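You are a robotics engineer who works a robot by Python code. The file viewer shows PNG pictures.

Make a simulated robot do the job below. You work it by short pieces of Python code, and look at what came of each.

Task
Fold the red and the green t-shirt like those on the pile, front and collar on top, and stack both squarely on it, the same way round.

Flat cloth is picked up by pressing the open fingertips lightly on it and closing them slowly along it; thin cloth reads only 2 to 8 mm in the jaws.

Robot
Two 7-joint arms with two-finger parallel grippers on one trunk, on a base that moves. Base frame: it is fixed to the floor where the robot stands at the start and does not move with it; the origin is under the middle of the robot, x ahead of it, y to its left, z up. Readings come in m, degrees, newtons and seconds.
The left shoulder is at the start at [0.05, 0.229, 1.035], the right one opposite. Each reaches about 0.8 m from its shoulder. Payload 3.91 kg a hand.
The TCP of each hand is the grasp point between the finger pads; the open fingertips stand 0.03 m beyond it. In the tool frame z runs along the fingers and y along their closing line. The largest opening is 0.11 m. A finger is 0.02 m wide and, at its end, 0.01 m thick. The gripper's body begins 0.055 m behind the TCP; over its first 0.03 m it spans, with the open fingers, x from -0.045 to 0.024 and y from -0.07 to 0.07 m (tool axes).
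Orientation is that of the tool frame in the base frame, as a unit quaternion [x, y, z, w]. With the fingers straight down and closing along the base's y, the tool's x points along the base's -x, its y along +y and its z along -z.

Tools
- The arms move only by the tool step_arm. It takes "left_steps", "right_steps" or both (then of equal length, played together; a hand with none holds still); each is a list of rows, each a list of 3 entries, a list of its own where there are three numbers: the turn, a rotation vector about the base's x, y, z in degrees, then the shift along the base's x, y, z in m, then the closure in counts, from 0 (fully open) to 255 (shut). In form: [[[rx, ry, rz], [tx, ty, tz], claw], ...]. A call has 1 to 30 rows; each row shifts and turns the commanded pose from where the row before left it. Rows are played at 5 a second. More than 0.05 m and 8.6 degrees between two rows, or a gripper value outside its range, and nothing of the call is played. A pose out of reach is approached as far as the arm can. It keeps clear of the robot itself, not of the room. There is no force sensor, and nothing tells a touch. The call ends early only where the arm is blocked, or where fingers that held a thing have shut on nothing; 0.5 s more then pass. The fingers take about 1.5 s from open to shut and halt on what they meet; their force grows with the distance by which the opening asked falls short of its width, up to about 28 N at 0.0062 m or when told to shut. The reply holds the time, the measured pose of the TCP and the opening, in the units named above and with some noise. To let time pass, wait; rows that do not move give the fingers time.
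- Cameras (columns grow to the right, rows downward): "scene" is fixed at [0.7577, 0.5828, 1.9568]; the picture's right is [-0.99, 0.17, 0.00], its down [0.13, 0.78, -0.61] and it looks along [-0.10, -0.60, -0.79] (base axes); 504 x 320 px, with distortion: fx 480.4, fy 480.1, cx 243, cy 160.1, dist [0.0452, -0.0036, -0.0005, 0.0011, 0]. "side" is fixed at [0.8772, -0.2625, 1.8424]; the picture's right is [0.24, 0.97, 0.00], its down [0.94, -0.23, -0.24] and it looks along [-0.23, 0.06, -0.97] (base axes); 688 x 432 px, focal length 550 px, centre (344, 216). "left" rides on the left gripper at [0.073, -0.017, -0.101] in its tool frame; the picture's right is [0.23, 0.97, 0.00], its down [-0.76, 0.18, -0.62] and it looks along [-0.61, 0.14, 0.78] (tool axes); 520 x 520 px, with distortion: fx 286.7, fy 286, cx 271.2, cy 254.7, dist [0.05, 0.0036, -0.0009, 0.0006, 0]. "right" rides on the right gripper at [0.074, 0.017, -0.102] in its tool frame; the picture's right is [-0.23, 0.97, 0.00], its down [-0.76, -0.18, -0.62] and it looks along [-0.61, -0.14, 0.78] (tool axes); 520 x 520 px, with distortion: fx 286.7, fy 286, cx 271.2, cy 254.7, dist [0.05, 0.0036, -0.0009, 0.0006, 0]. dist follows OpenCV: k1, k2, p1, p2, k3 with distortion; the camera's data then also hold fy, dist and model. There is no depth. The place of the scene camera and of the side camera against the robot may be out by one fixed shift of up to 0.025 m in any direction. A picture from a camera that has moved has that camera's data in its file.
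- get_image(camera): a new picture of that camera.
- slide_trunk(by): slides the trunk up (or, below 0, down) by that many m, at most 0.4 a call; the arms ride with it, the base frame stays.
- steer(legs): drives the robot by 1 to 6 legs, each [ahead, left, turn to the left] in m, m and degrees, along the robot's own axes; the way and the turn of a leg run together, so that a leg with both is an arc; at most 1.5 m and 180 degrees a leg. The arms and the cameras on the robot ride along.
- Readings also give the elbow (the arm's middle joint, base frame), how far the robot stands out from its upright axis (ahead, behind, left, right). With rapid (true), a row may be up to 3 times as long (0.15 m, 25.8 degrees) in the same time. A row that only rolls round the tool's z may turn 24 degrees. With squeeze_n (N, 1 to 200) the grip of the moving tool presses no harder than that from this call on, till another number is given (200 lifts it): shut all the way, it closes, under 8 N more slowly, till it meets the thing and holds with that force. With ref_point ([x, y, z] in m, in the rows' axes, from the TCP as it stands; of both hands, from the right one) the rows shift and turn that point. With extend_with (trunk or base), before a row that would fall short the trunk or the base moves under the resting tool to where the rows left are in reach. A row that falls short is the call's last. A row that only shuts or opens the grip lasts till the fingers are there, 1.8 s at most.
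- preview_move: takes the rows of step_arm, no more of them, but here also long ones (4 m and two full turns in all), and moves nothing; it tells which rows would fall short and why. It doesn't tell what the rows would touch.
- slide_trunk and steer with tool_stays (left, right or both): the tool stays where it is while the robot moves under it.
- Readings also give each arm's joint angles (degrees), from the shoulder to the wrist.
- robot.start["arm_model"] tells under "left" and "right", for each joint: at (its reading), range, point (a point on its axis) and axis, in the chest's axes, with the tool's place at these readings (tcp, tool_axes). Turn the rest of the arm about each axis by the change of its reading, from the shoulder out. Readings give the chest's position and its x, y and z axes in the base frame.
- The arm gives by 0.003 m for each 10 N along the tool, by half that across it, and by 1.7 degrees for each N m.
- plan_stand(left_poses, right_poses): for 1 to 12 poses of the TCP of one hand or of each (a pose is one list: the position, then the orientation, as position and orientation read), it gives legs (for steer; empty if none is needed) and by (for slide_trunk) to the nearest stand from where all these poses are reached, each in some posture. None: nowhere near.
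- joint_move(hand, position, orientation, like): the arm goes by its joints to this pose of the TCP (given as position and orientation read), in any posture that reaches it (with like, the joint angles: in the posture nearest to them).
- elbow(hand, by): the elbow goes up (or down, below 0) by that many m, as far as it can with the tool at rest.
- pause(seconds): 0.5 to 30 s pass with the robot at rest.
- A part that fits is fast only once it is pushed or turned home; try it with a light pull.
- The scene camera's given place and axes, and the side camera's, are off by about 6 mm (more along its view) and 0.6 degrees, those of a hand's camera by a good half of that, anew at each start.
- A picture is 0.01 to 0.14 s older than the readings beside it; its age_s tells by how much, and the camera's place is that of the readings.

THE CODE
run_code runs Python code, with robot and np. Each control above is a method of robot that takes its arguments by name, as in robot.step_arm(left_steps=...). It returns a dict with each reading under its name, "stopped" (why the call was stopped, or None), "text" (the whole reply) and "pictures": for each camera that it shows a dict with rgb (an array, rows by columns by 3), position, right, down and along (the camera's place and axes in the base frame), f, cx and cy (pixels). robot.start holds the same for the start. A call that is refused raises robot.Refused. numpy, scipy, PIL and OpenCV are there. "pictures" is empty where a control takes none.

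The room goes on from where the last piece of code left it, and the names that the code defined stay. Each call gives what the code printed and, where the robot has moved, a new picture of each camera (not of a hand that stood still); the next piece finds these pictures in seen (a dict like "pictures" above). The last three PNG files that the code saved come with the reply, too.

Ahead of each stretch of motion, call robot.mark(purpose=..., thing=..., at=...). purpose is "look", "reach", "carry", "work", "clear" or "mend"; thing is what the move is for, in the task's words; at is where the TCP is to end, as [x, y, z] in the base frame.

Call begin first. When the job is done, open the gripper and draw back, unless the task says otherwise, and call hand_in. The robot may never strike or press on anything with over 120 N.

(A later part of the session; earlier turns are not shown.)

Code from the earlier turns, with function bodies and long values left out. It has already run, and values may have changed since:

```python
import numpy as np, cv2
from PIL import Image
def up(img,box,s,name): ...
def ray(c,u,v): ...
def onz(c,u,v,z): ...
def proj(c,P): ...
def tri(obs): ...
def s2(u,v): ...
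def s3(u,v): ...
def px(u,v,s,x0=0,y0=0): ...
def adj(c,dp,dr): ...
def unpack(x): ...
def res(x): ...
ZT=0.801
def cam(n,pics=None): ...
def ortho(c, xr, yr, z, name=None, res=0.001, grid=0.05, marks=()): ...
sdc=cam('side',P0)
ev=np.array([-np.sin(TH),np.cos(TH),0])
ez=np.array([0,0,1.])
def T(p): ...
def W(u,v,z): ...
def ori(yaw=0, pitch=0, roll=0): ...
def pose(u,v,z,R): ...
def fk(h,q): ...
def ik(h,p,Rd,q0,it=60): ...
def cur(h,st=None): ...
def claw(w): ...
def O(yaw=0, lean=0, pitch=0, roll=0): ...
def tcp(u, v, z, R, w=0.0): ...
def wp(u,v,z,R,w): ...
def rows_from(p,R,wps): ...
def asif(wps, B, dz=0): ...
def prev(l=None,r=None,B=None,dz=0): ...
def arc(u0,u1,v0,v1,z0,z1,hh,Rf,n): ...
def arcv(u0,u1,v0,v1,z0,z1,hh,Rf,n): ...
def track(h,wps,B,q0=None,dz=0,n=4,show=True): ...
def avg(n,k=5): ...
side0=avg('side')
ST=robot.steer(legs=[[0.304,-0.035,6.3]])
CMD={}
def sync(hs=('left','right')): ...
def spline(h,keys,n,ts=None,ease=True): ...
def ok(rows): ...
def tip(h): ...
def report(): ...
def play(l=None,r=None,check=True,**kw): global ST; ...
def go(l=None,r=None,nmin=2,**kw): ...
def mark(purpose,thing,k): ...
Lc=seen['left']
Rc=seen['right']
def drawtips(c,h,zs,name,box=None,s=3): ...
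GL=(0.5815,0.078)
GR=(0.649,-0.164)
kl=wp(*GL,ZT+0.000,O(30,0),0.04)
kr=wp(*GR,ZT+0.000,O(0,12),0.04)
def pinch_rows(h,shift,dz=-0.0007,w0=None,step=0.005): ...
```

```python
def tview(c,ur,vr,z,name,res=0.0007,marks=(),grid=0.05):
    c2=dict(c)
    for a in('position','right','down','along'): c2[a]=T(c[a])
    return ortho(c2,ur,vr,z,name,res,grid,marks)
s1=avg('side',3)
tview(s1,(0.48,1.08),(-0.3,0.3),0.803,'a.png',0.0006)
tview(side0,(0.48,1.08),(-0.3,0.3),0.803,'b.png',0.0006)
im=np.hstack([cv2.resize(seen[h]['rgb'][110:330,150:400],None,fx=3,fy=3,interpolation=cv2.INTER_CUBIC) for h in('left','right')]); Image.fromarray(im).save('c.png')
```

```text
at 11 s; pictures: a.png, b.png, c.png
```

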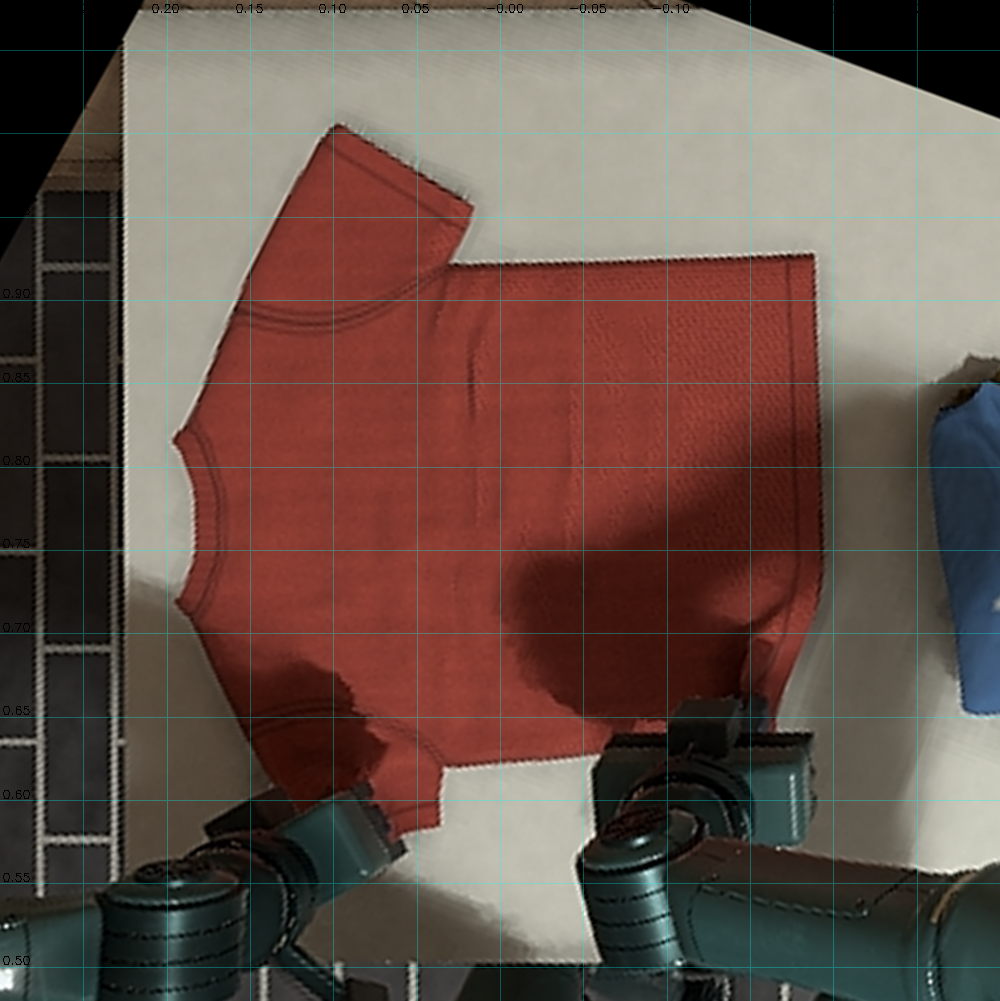

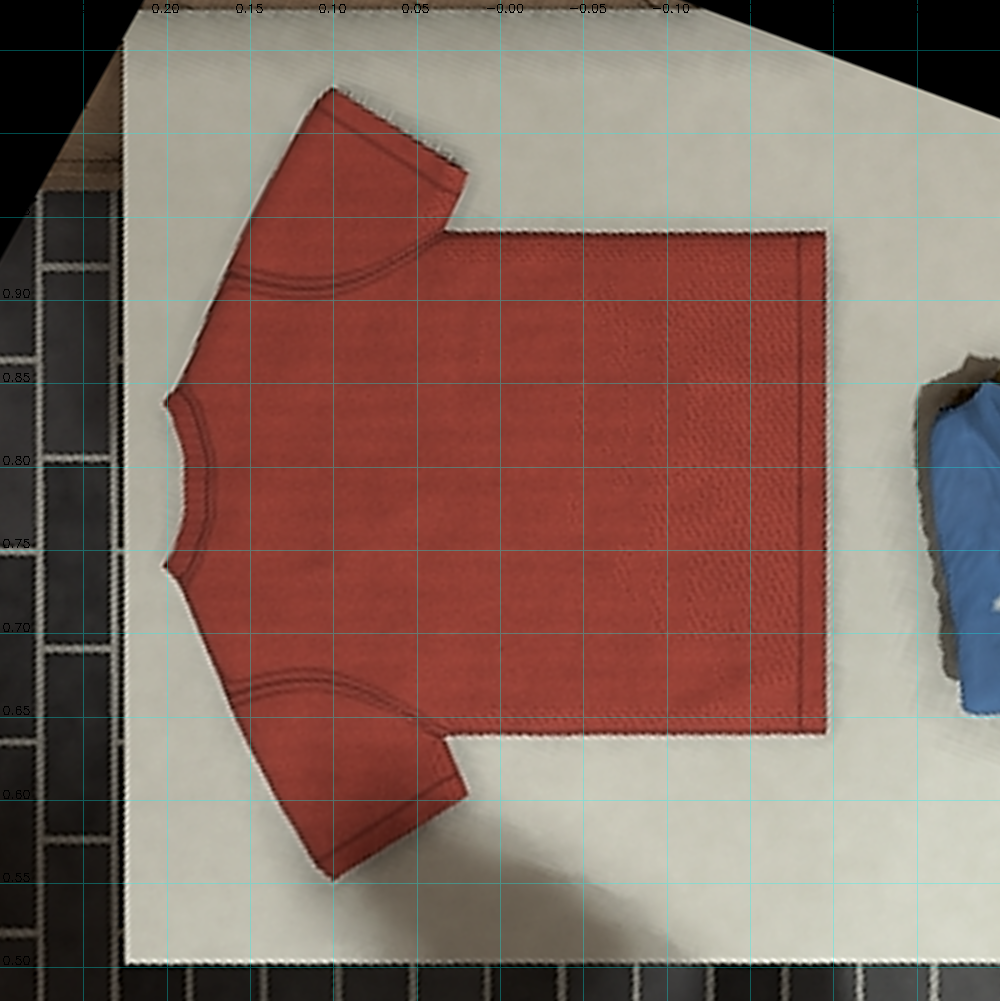

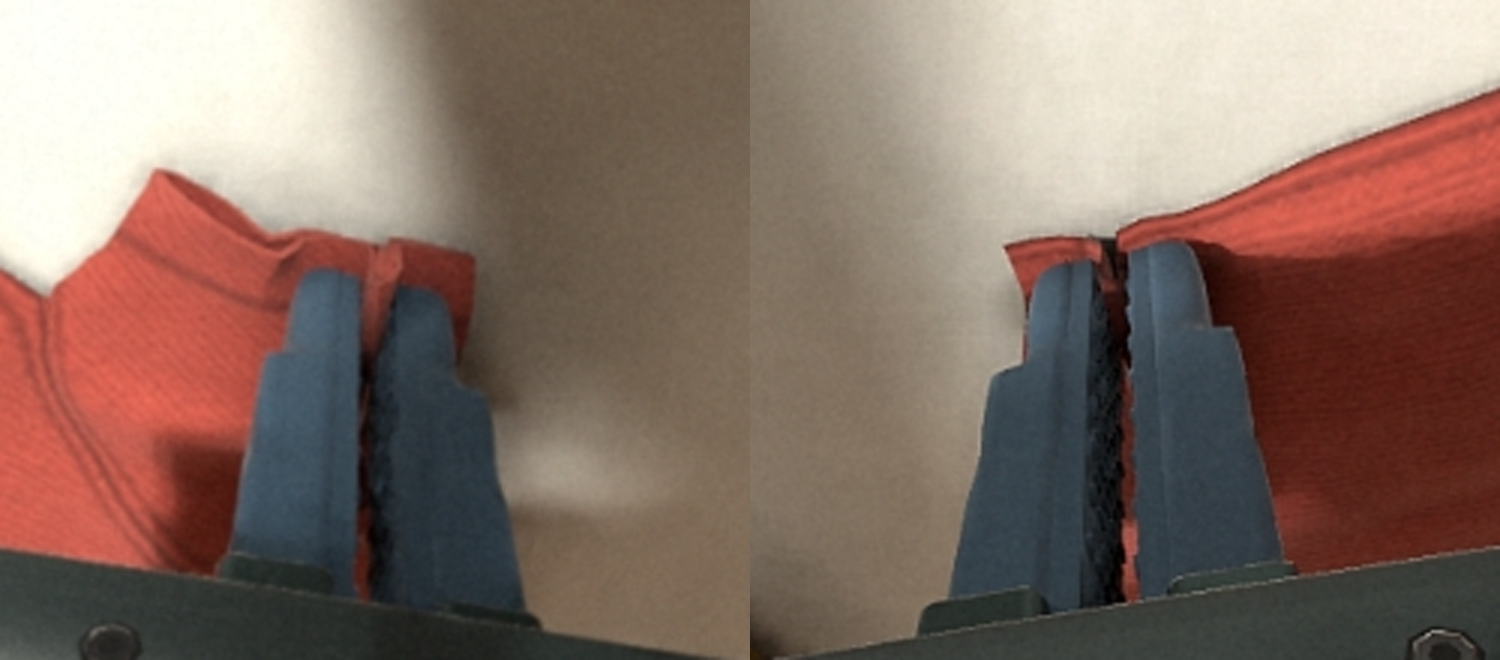

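```python
def arcp(p0,p1,hh,Rf,s):
    a=np.pi*s; k=(1-np.cos(a))/2; k=0.7*k+0.3*s
    return wp(p0[0]+(p1[0]-p0[0])*k,p0[1]+(p1[1]-p0[1])*min(1,2*s),p0[2]+(p1[2]-p0[2])*k+hh*np.sin(a),Rf(s),0)
fl=lambda s:arcp((0.5815,0.078,0.803),(0.795,0.072,0.820),0.088,lambda s:O(30-55*s,-25*s),s)
fr=lambda s:arcp((0.649,-0.152,0.803),(0.738,-0.147,0.817),0.036,lambda s:O(0,12-50*s),s)
N=18
print(prev([fl(i/N) for i in range(1,N+1)],[fr(i/N) for i in range(1,N+1)]))
mark('work','red t-shirt',fl(1))
play([fl(i/N) for i in range(1,10)],[fr(i/N) for i in range(1,10)])
```

```text
every row is in reach
left tip [0.6886 0.072  0.9016] err [ 0.0004  0.0001 -0.0001] ang 0.3 w 0.0043 [122.3, 32.7, -115.7, 104.3, -53.6, 83.0, -116.8]
right tip [ 0.6937 -0.1466  0.8483] err [0.0003 0.0004 0.    ] ang 0.4 w 0.0043 [117.0, 25.5, -118.8, 101.9, -56.0, 76.0, -117.8]
stopped None clock 12.9 chest [ 0.302  -0.0522  1.0348]
at 13 s; pictures: scene, right, left, side
```

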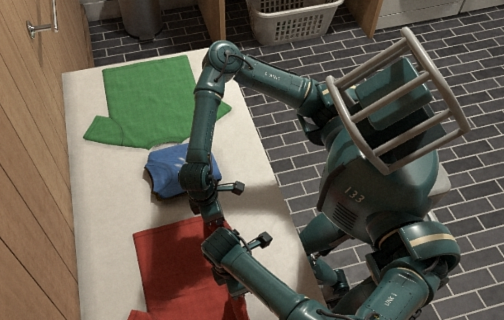

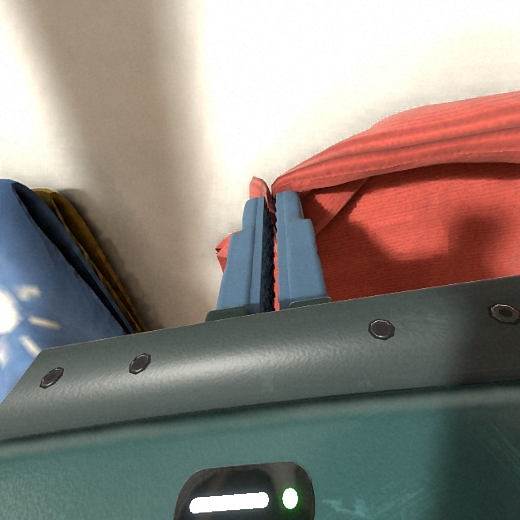

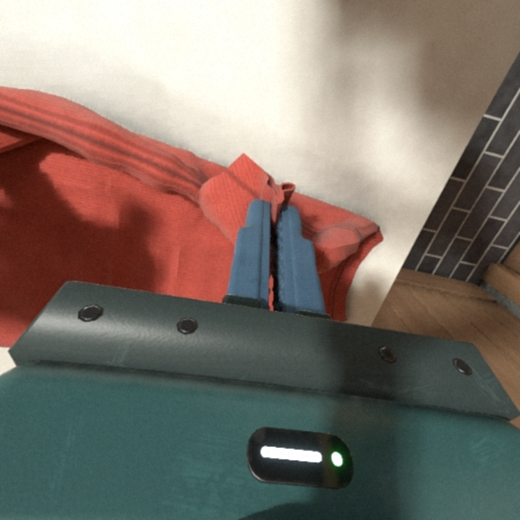

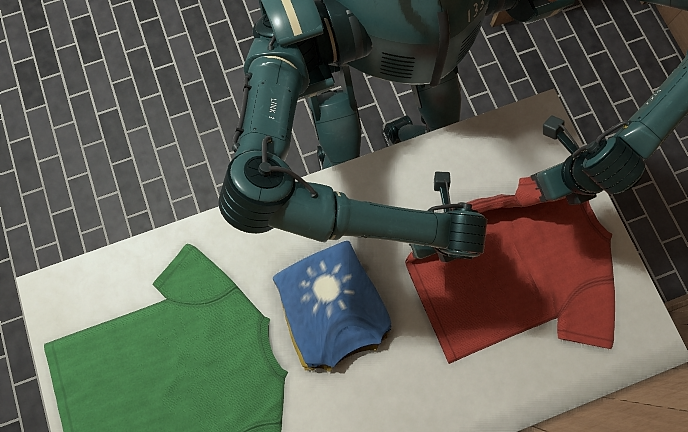

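```python
play([fl(i/N) for i in range(10,N+1)],[fr(i/N) for i in range(10,N+1)])
def look(ur=(0.48,1.08),vr=(-0.3,0.3),z=0.806,hands=True,res=0.0006):
    global s1
    s1=avg('side',3); tview(s1,ur,vr,z,'a.png',res)
    if hands:
        ims=[cv2.resize(cam(h)['rgb'][0:340],None,fx=1.6,fy=1.6,interpolation=cv2.INTER_CUBIC) for h in('right','left')]
        Image.fromarray(np.hstack(ims)).save('b.png')
look()
```

```text
left tip [0.7953 0.0722 0.8246] err [0.0004 0.0001 0.0004] ang 0.2 w 0.0043 [102.2, 11.4, -116.9, 60.4, -59.1, 99.5, -162.2]
right tip [ 0.7377 -0.1472  0.8232] err [-0.0004 -0.0002  0.0001] ang 0.2 w 0.0043 [100.9, 12.8, -119.1, 63.5, -41.8, 100.0, -137.9]
stopped None clock 15.6 chest [ 0.3017 -0.0524  1.0345]
at 16 s; pictures: scene, right, left, side, a.png, b.png
```

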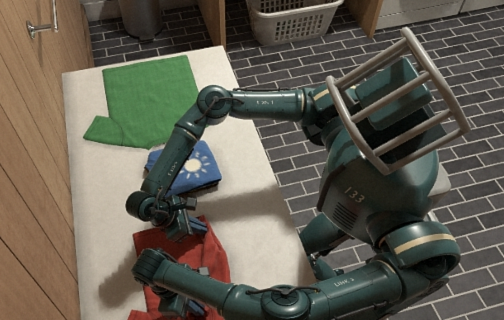

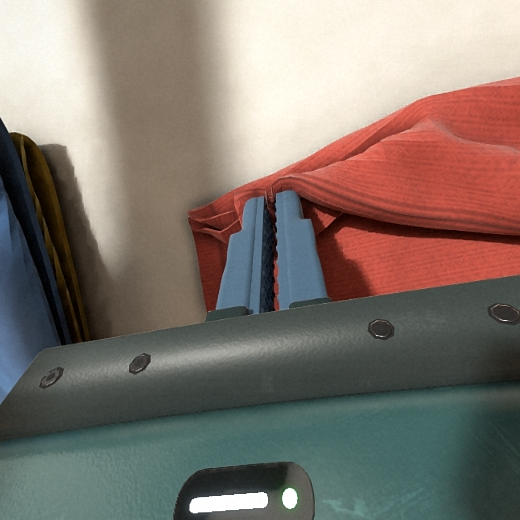

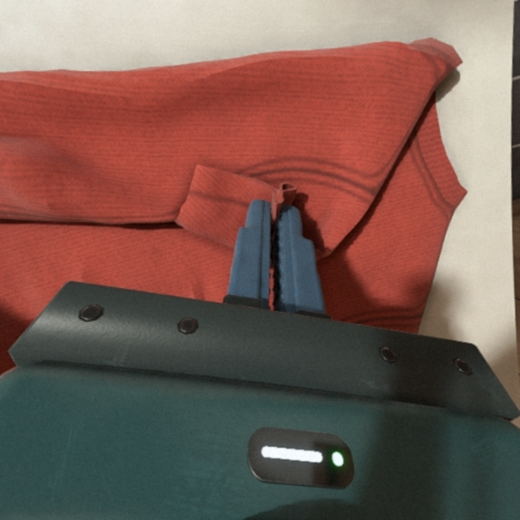

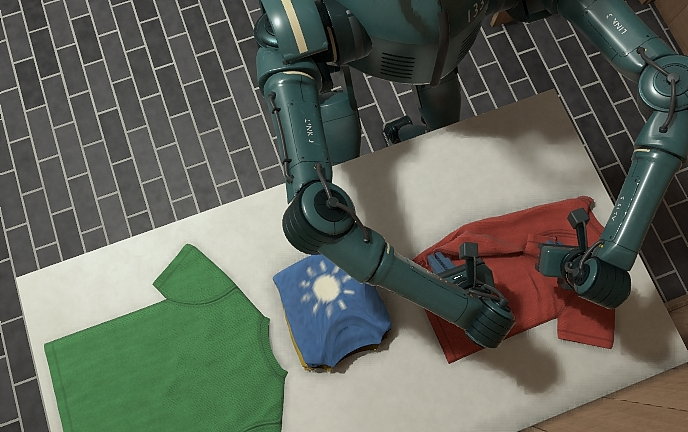

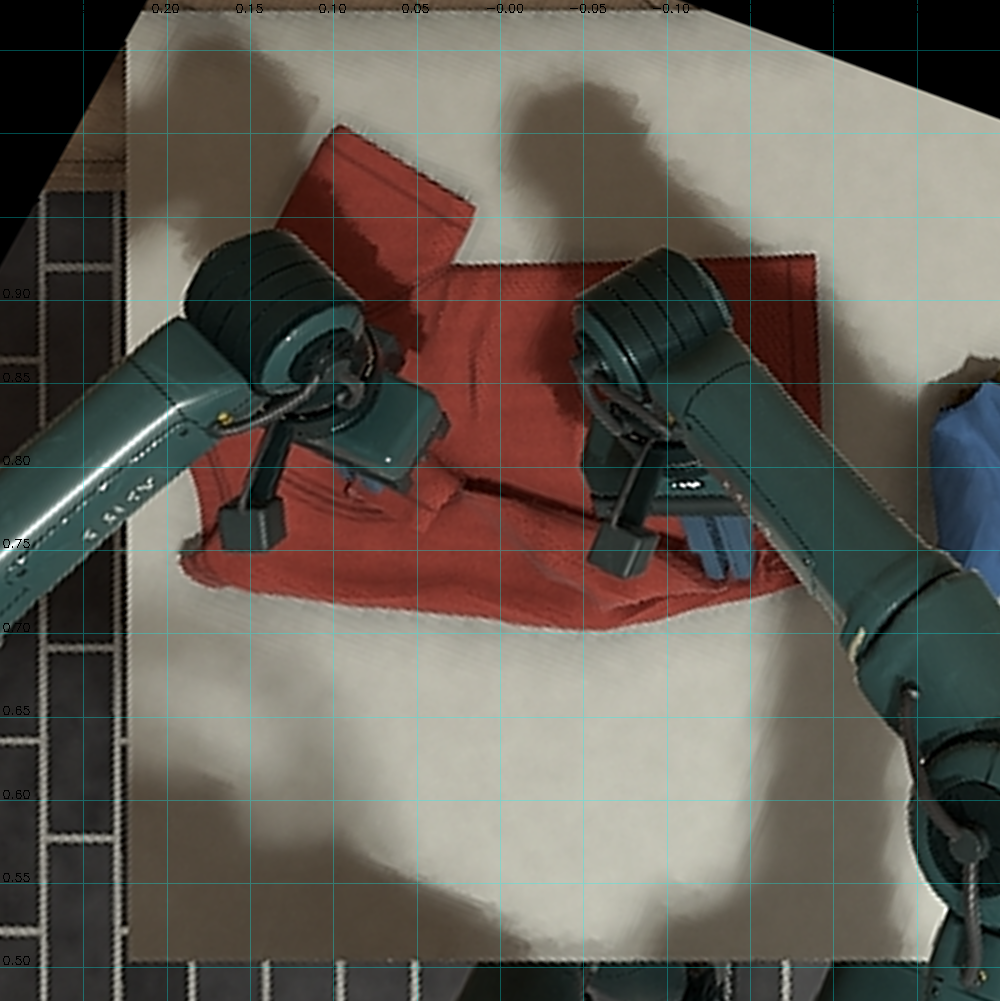

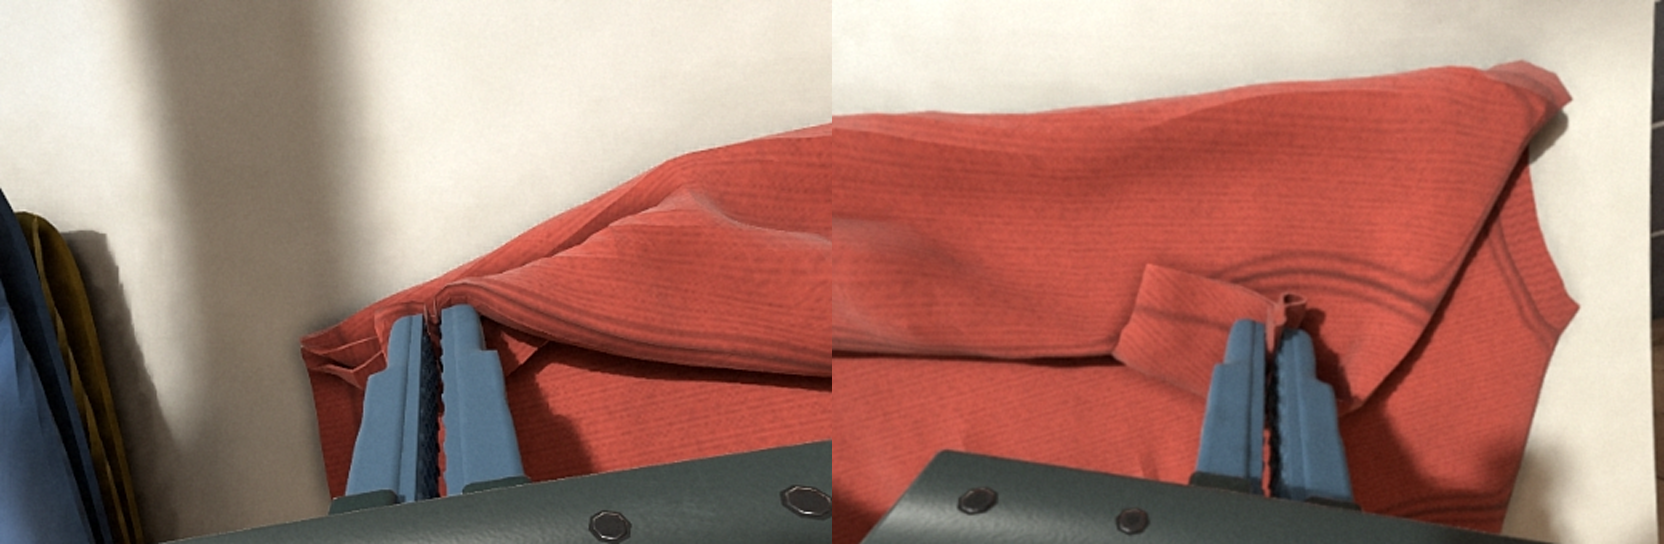

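```python
Lc=avg('left',4);Rc=avg('right',4);s2c=avg('scene',4)
up(Rc['rgb'],(160,60,520,320),4,'a.png'); up(Lc['rgb'],(120,20,500,300),4,'b.png')
tview(Lc,(0.66,0.90),(-0.1,0.24),0.810,'c.png',0.0003)
print('armpit',[T(onz(Lc,177,221,z)) for z in(0.81,0.82)])
print('loop end',[T(onz(Lc,326,256,z)) for z in(0.81,0.82)])
print('hem fold',[T(onz(Rc,189,214,z)) for z in(0.803,0.81)])
print('apex-state hem corner',T(onz(sdc,407,260,0.81)))
for lnL,lnR in[(-45,-55),(-55,-65),(-65,-75)]:
  for y in(0,-20):
    print(lnL,lnR,y,prev([wp(0.73,0.072,0.885,O(y,-35),0),wp(0.745,0.072,0.87,O(y,lnL),0)],[wp(0.70,-0.147,0.85,O(0,-45),0),wp(0.71,-0.147,0.835,O(0,lnR),0)])[:330])
```

```text
armpit [array([0.7899, 0.0197, 0.81  ]), array([0.7892, 0.0222, 0.82  ])]
loop end [array([0.831 , 0.0981, 0.81  ]), array([0.8278, 0.0958, 0.82  ])]
hem fold [array([ 0.7269, -0.1996,  0.803 ]), array([ 0.7283, -0.1967,  0.81  ])]
apex-state hem corner [ 0.7281 -0.1888  0.81  ]
-45 -55 0 every row is in reach
-45 -55 -20 every row is in reach
-55 -65 0 left hand would fall short: row 2 (row 2: joint 3, 6 at its end (1 is at the shoulder); short by 0.005 m and 3.0 degrees; the last pose is in reach with the trunk moved by 0.1 m; with extend_with the robot looks for a place from which the rows are in reach)
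right hand would fall short: row 2 (row 2: joint 6 at its end (1 is at t
-55 -65 -20 left hand would fall short: row 2 (row 2: joint 3, 6 at its end (1 is at the shoulder); short by 0.009 m and 6.0 degrees; no clear posture reaches the last pose from here; it does with the base 0.1 m ahead and 0.0 to the left; it does with the tool turned by [3.0, -12.0, -9.0] degrees about the base axes; with extend_with the ro
-65 -75 0 left hand would fall short: row 2 (row 2: joint 6 at its end (1 is at the shoulder); short by 0.015 m and 12.0 degrees; no clear posture reaches the last pose from here; it does with the base 0.1 m ahead and 0.0 to the left; it does with the tool turned by [11.0, -20.0, -19.0] degrees about the base axes; with extend_with the ro
-65 -75 -20 left hand would fall short: row 2 (row 2: joint 3, 6 at its end (1 is at the shoulder); short by 0.017 m and 16.0 degrees; no clear posture reaches the last pose from here; it does with the base 0.1 m ahead and 0.0 to the left; it does with the tool turned by [4.0, -23.0, -19.0] degrees about the base axes; with extend_with the
at 16 s; pictures: scene, side, a.png, b.png, c.png
```

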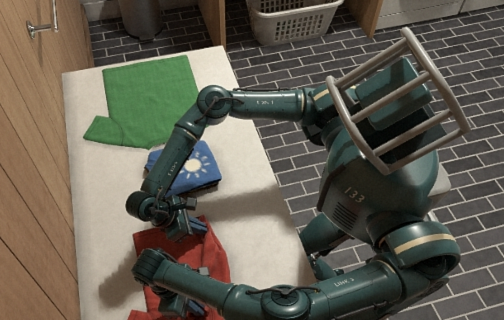

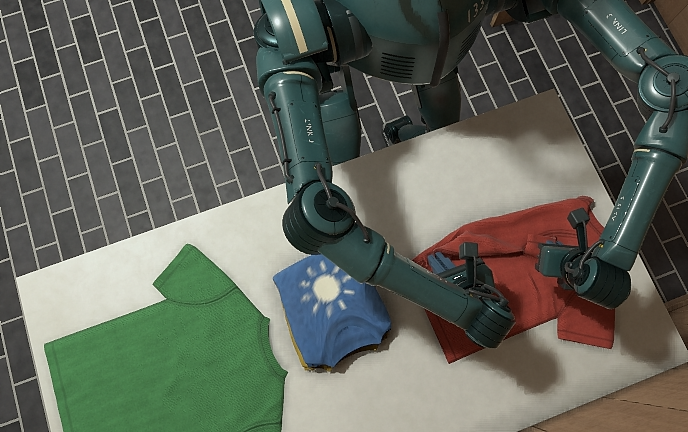

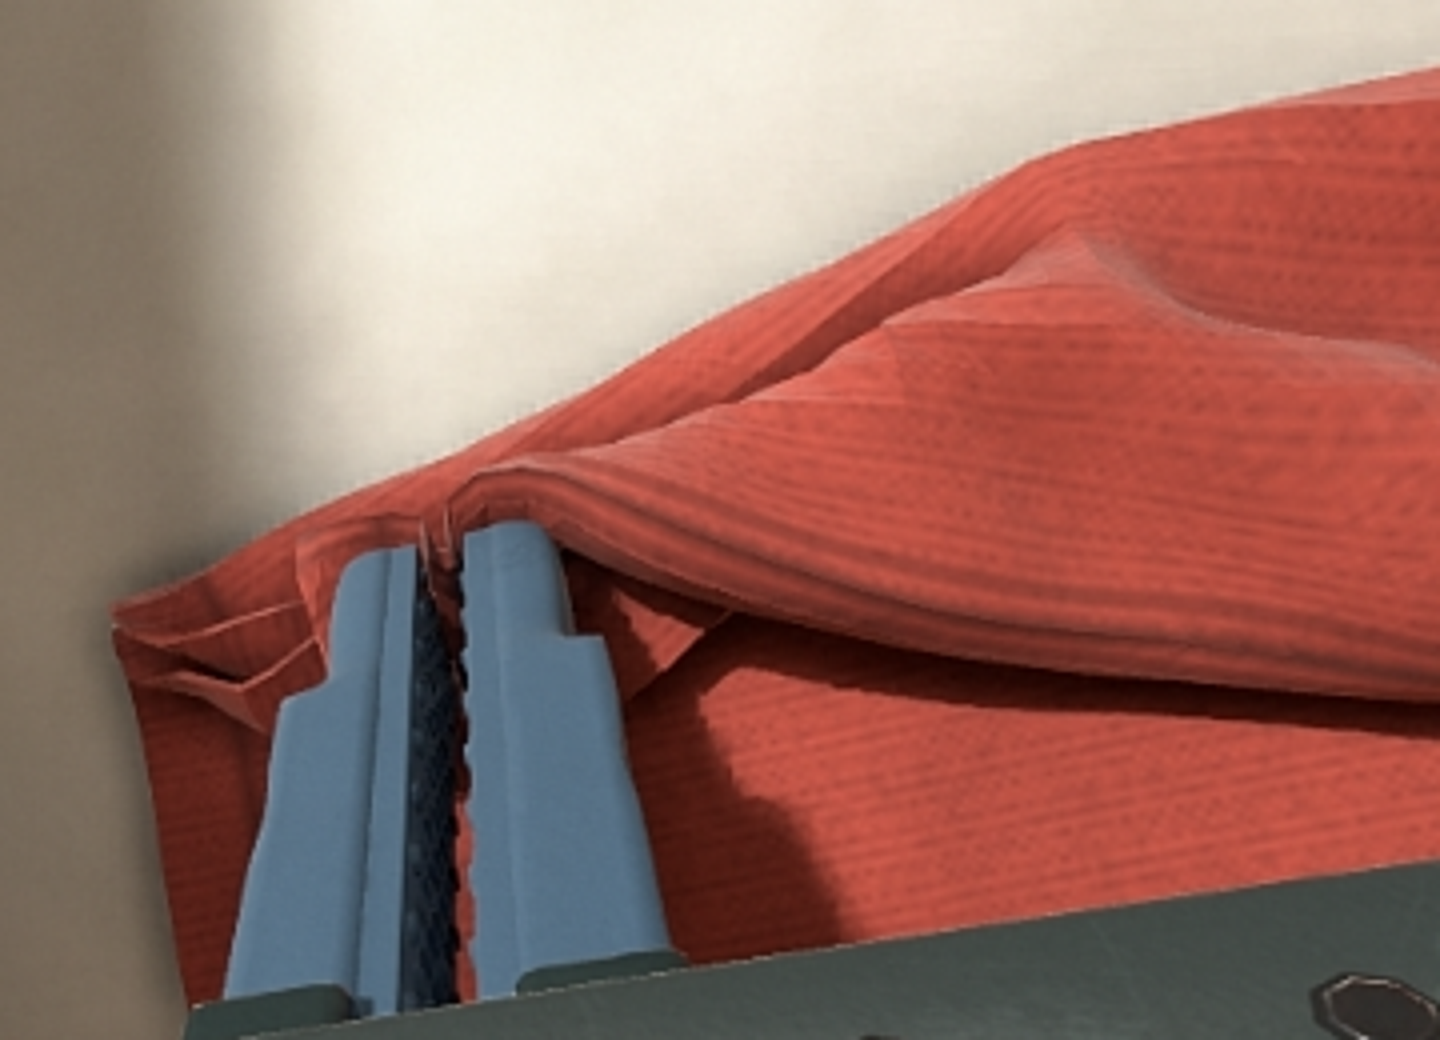

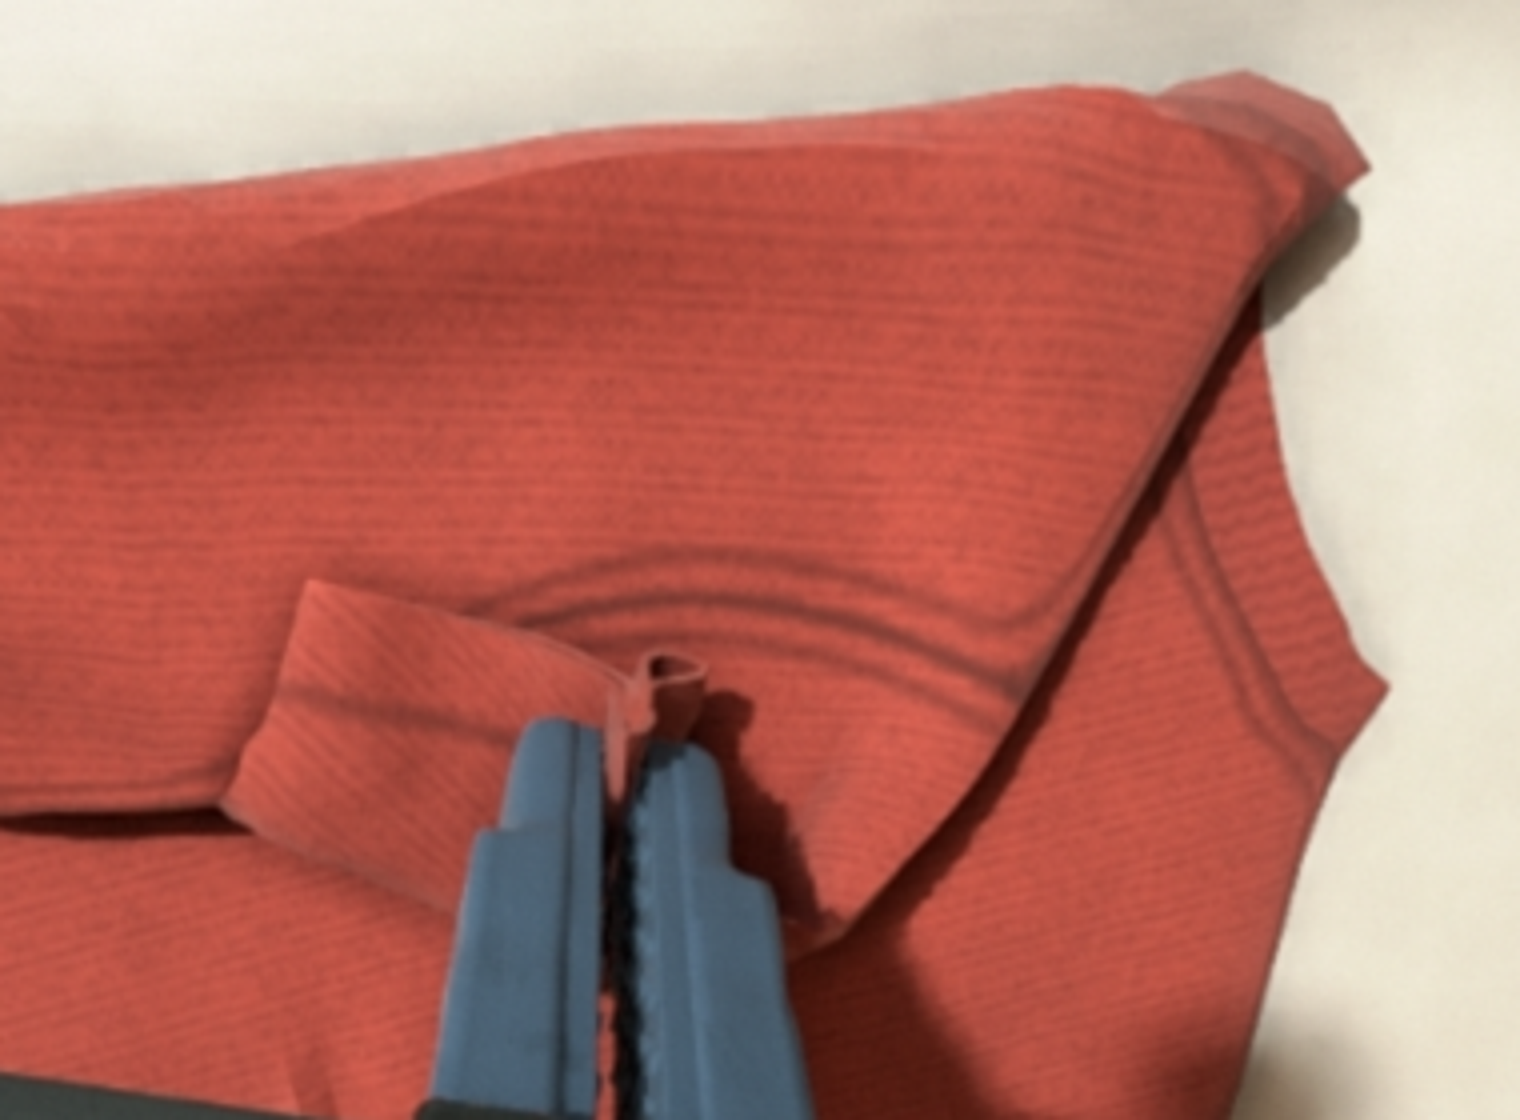

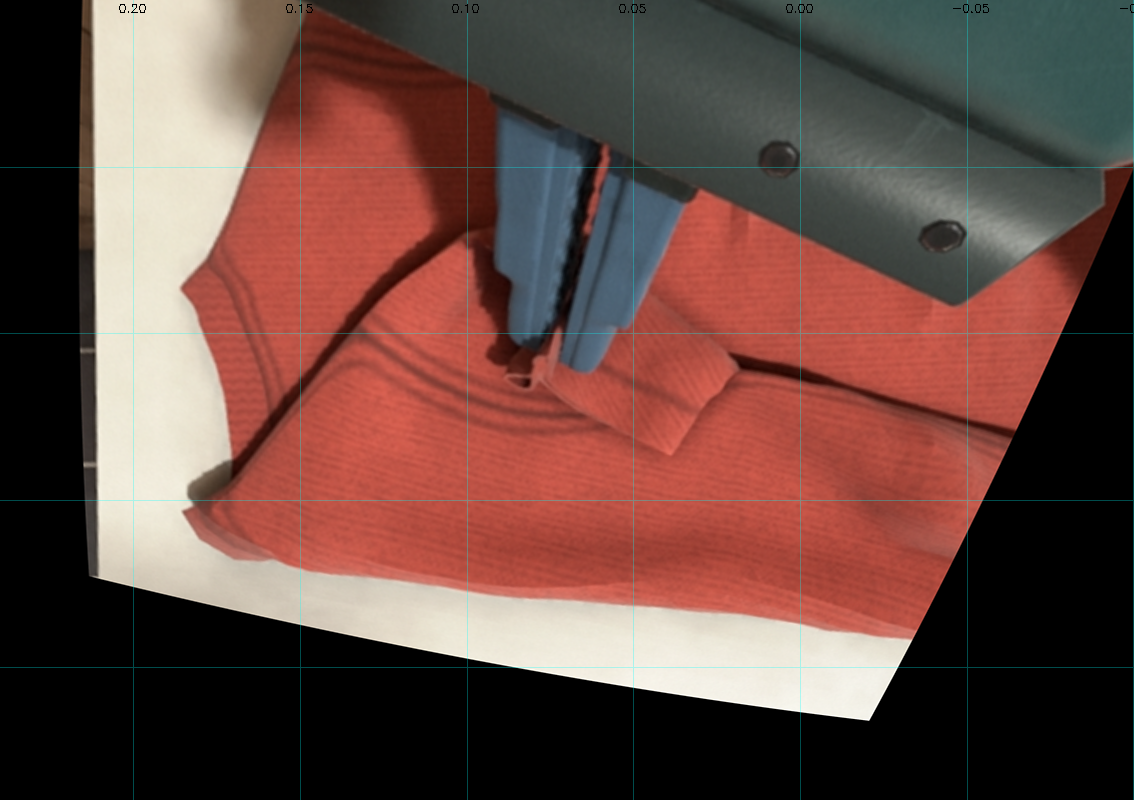

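```python
kl=[wp(0.765,0.072,0.88,O(-15,-25),0),wp(0.70,0.072,0.915,O(0,-18),0),wp(0.63,0.072,0.89,O(15,-10),0),wp(0.578,0.073,0.835,O(27,-8),0),wp(0.563,0.074,0.8025,O(30,-8),0)]
kr=[wp(0.72,-0.147,0.838,O(0,-28),0),wp(0.69,-0.147,0.847,O(0,-15),0),wp(0.66,-0.147,0.838,O(0,-3),0),wp(0.641,-0.147,0.818,O(0,6),0),wp(0.635,-0.147,0.803,O(0,8),0)]
ts=np.array([0,0.2,0.42,0.64,0.85,1])
l=spline('left',kl,16,ts); r=spline('right',kr,16,ts)
for w in(0.015,0.024,0.033,0.04,0.04):
    l.append((l[15][0],l[15][1],w)); r.append((r[15][0]-ev*(w-0.004)*0.45,r[15][1],w))
mark('mend','red t-shirt',kl[-1])
play(l,r); look()
print(robot.plan_stand(left_poses=[pose(0.985,0.1,0.83,O(60,0))],right_poses=[pose(0.925,-0.17,0.83,O(-90,0))])['text'])
```

```text
left tip [0.5632 0.0746 0.8047] err [0.0002 0.0006 0.0008] ang 0.2 w 0.0396 [124.1, 37.5, -127.9, 138.7, -74.5, 56.7, -63.9]
right tip [ 0.6349 -0.1628  0.8047] err [-0.0003  0.0003  0.0003] ang 0.3 w 0.0403 [127.0, 26.9, -129.8, 133.3, -87.2, 54.4, -83.6]
stopped None clock 20.0 chest [ 0.3018 -0.0523  1.0351]
legs: None
by: None
at 20 s; pictures: scene, right, left, side, a.png, b.png
```

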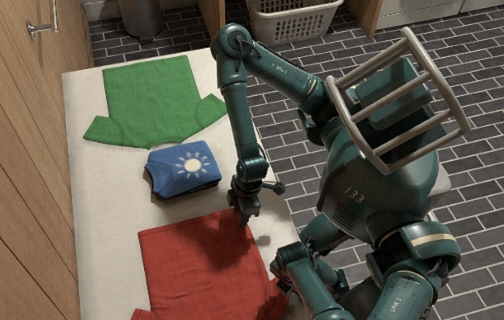

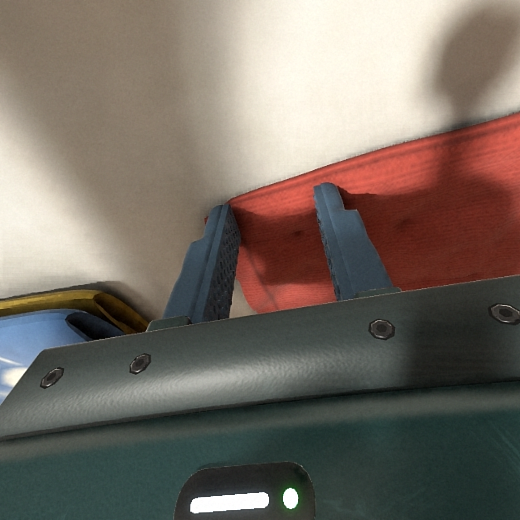

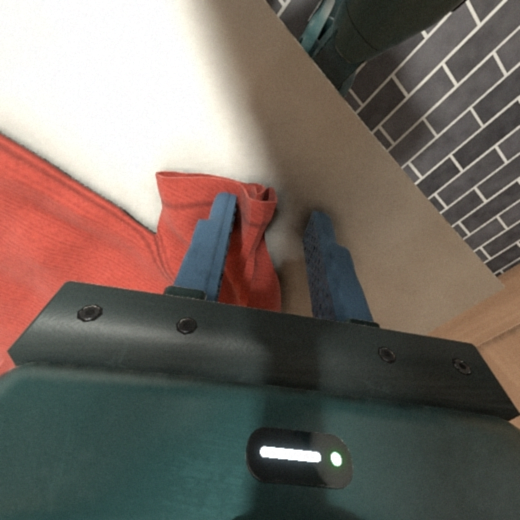

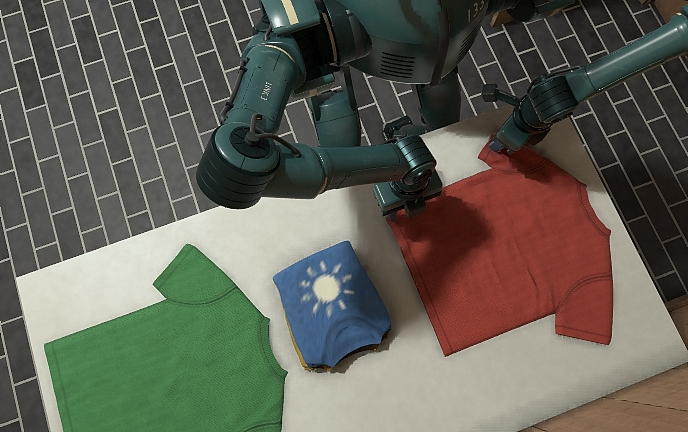

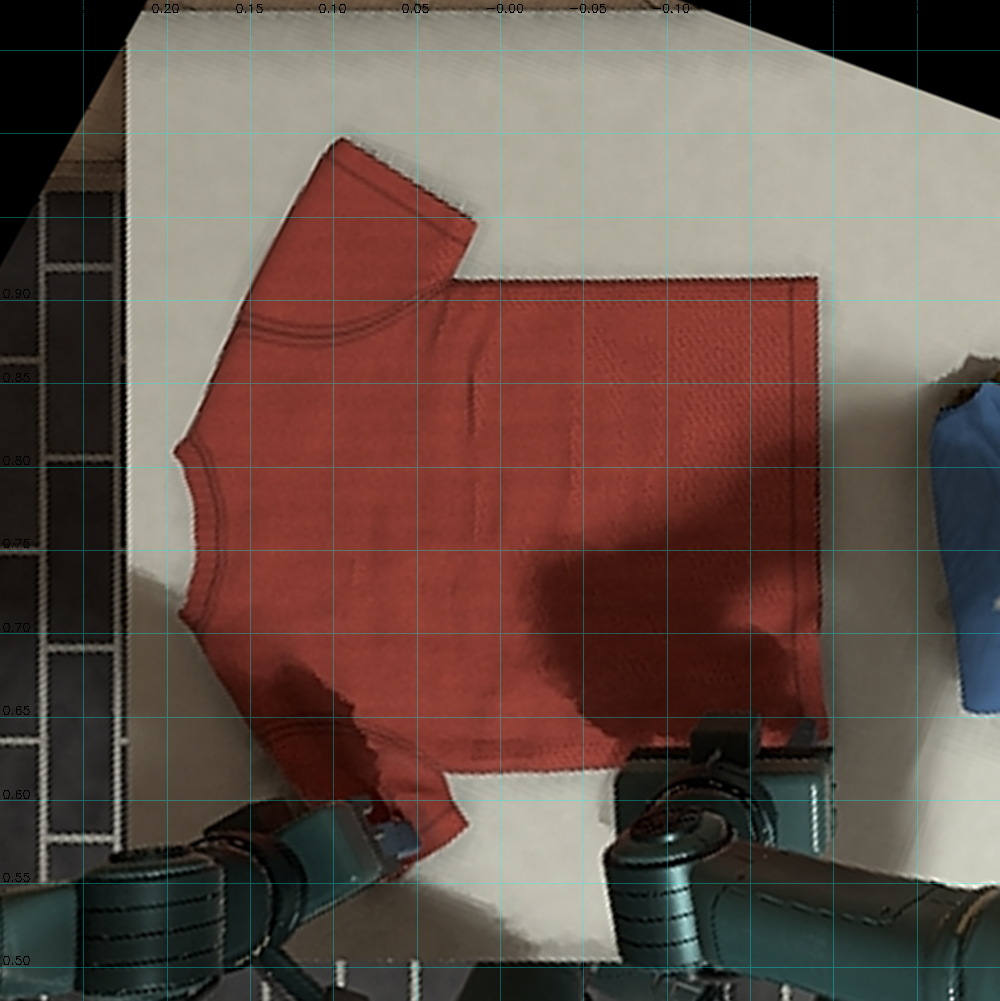

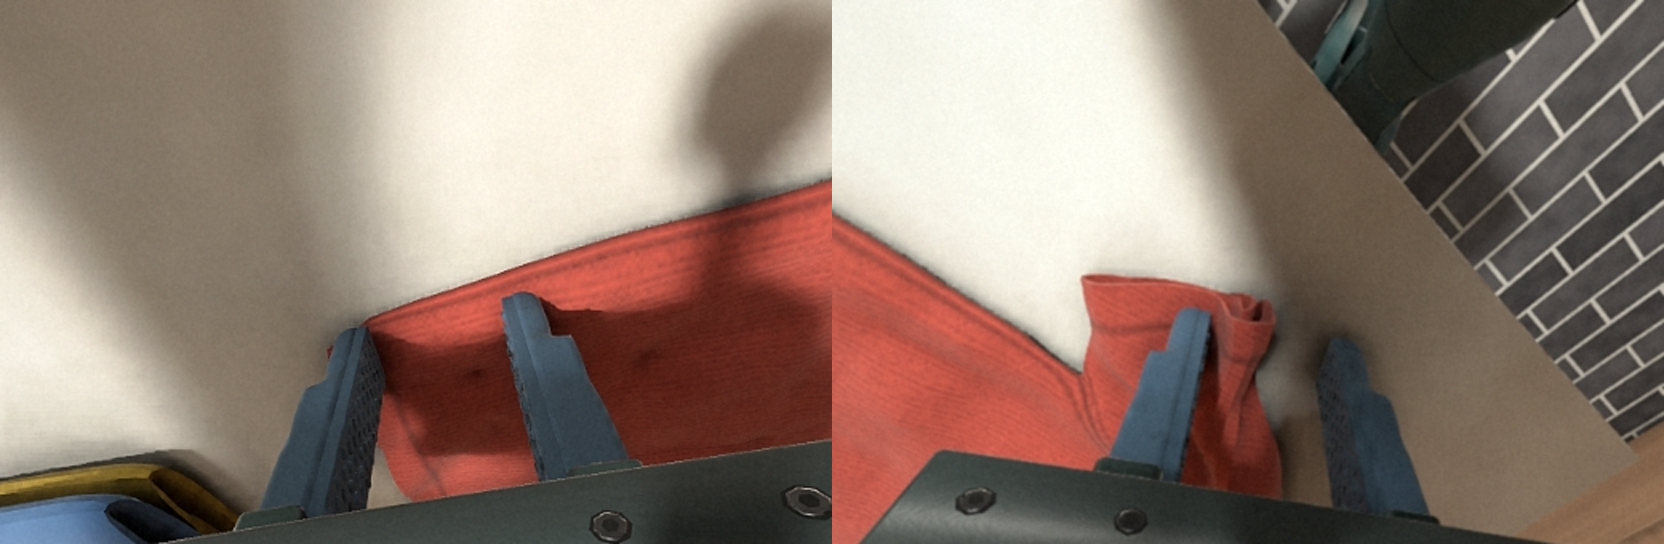

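```python
Lc=cam('left');Rc=cam('right')
for uv in[(156,172),(200,175),(238,183),(276,190),(157,232)]: print(uv,T(onz(Lc,*uv,0.804)))
for uv in[(230,200),(300,177),(400,146),(204,219),(246,303)]: print(uv,T(onz(Rc,*uv,0.804)))
def hookwp(e,n,g,w,z,R):
    # e: point on the edge (u,v); n: inward unit vector; inner pad lies g inside the edge
    c=np.array(e)+np.array(n)*(g-w/2); return wp(c[0],c[1],z,R,w)
for yl,yr in[(120,-90),(-60,-90)]:
    l=[wp(0.565,0.07,0.825,O((30+yl)/2,0),0.035),wp(0.565,0.058,0.80,O(yl,0),0.035),wp(0.68,0.06,0.89,O(yl-30,0),0),wp(0.77,0.06,0.815,O(yl-60,0,-15),0)]
    r=[wp(0.63,-0.17,0.825,O(yr/2,0),0.035),wp(0.628,-0.18,0.80,O(yr,0),0.035),wp(0.68,-0.18,0.84,O(yr,0,-5),0),wp(0.72,-0.18,0.815,O(yr,0,-15),0)]
    print(yl,yr,prev(l,r))
```

```text
(156, 172) [0.5859 0.02   0.804 ]
(200, 175) [0.5729 0.0359 0.804 ]
(238, 183) [0.5635 0.0518 0.804 ]
(276, 190) [0.5534 0.0681 0.804 ]
(157, 232) [0.6133 0.0371 0.804 ]
(230, 200) [ 0.6243 -0.1815  0.804 ]
(300, 177) [ 0.62  -0.145  0.804]
(400, 146) [ 0.616  -0.1001  0.804 ]
(204, 219) [ 0.6326 -0.199   0.804 ]
(246, 303) [ 0.7154 -0.2005  0.804 ]
120 -90 every row is in reach
-60 -90 left hand would fall short: row 3, 4 (row 3: joint 7 at its end (1 is at the shoulder); short by 0.047 m and 11.0 degrees; another posture of the arm reaches the last pose; with extend_with the robot looks for a place from which the rows are in reach)
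at 20 s; pictures: scene, side
```

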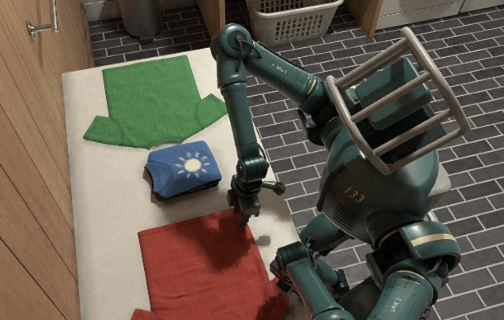

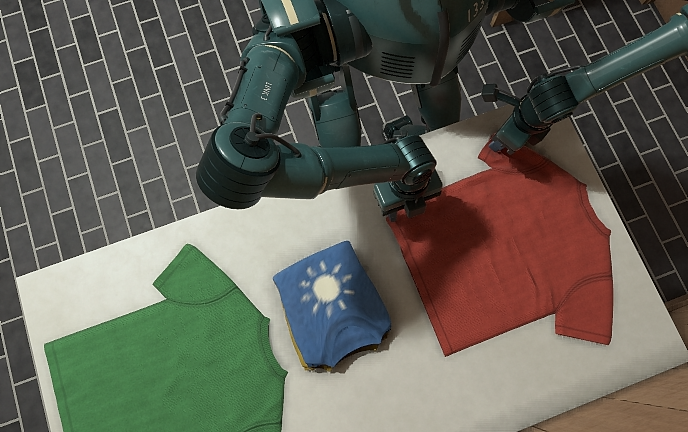

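```python
eL=(0.565,0.049); nL=(0.86,0.51); eR=(0.624,-0.178); nR=(1,0)
kl=hookwp(eL,nL,0.028,0.034,ZT+0.016,O(120.7,0)); kr=hookwp(eR,nR,0.026,0.034,ZT+0.016,O(-90,0))
mark('mend','red t-shirt',kl)
ts=np.array([0,0.15,0.55,1])
l=spline('left',[wp(0.566,0.073,0.824,O(33,-7),0.04),wp(0.572,0.062,0.828,O(75,-3),0.036),kl],16,ts)
r=spline('right',[wp(0.635,-0.165,0.822,O(-3,7),0.04),wp(0.634,-0.172,0.826,O(-45,3),0.036),kr],16,ts)
play(l,r)
def tipsview(zs=(0.803,),box=(120,90,440,340),s=3):
    for h,n in(('left','a.png'),('right','b.png')): drawtips(cam(h),h,zs,n,box,s)
tipsview()
```

```text
left tip [0.5749 0.055  0.8173] err [0.0004 0.0005 0.0003] ang 0.2 w 0.0338 [136.1, 22.4, -132.7, 138.7, -71.4, 47.3, 33.5]
right tip [ 0.633  -0.1784  0.8166] err [-0.     -0.0003 -0.0004] ang 0.2 w 0.0346 [125.5, 32.5, -127.5, 128.8, -74.8, 60.2, -7.8]
stopped None clock 23.9 chest [ 0.3019 -0.0522  1.0349]
at 24 s; pictures: scene, right, left, side, a.png, b.png
```

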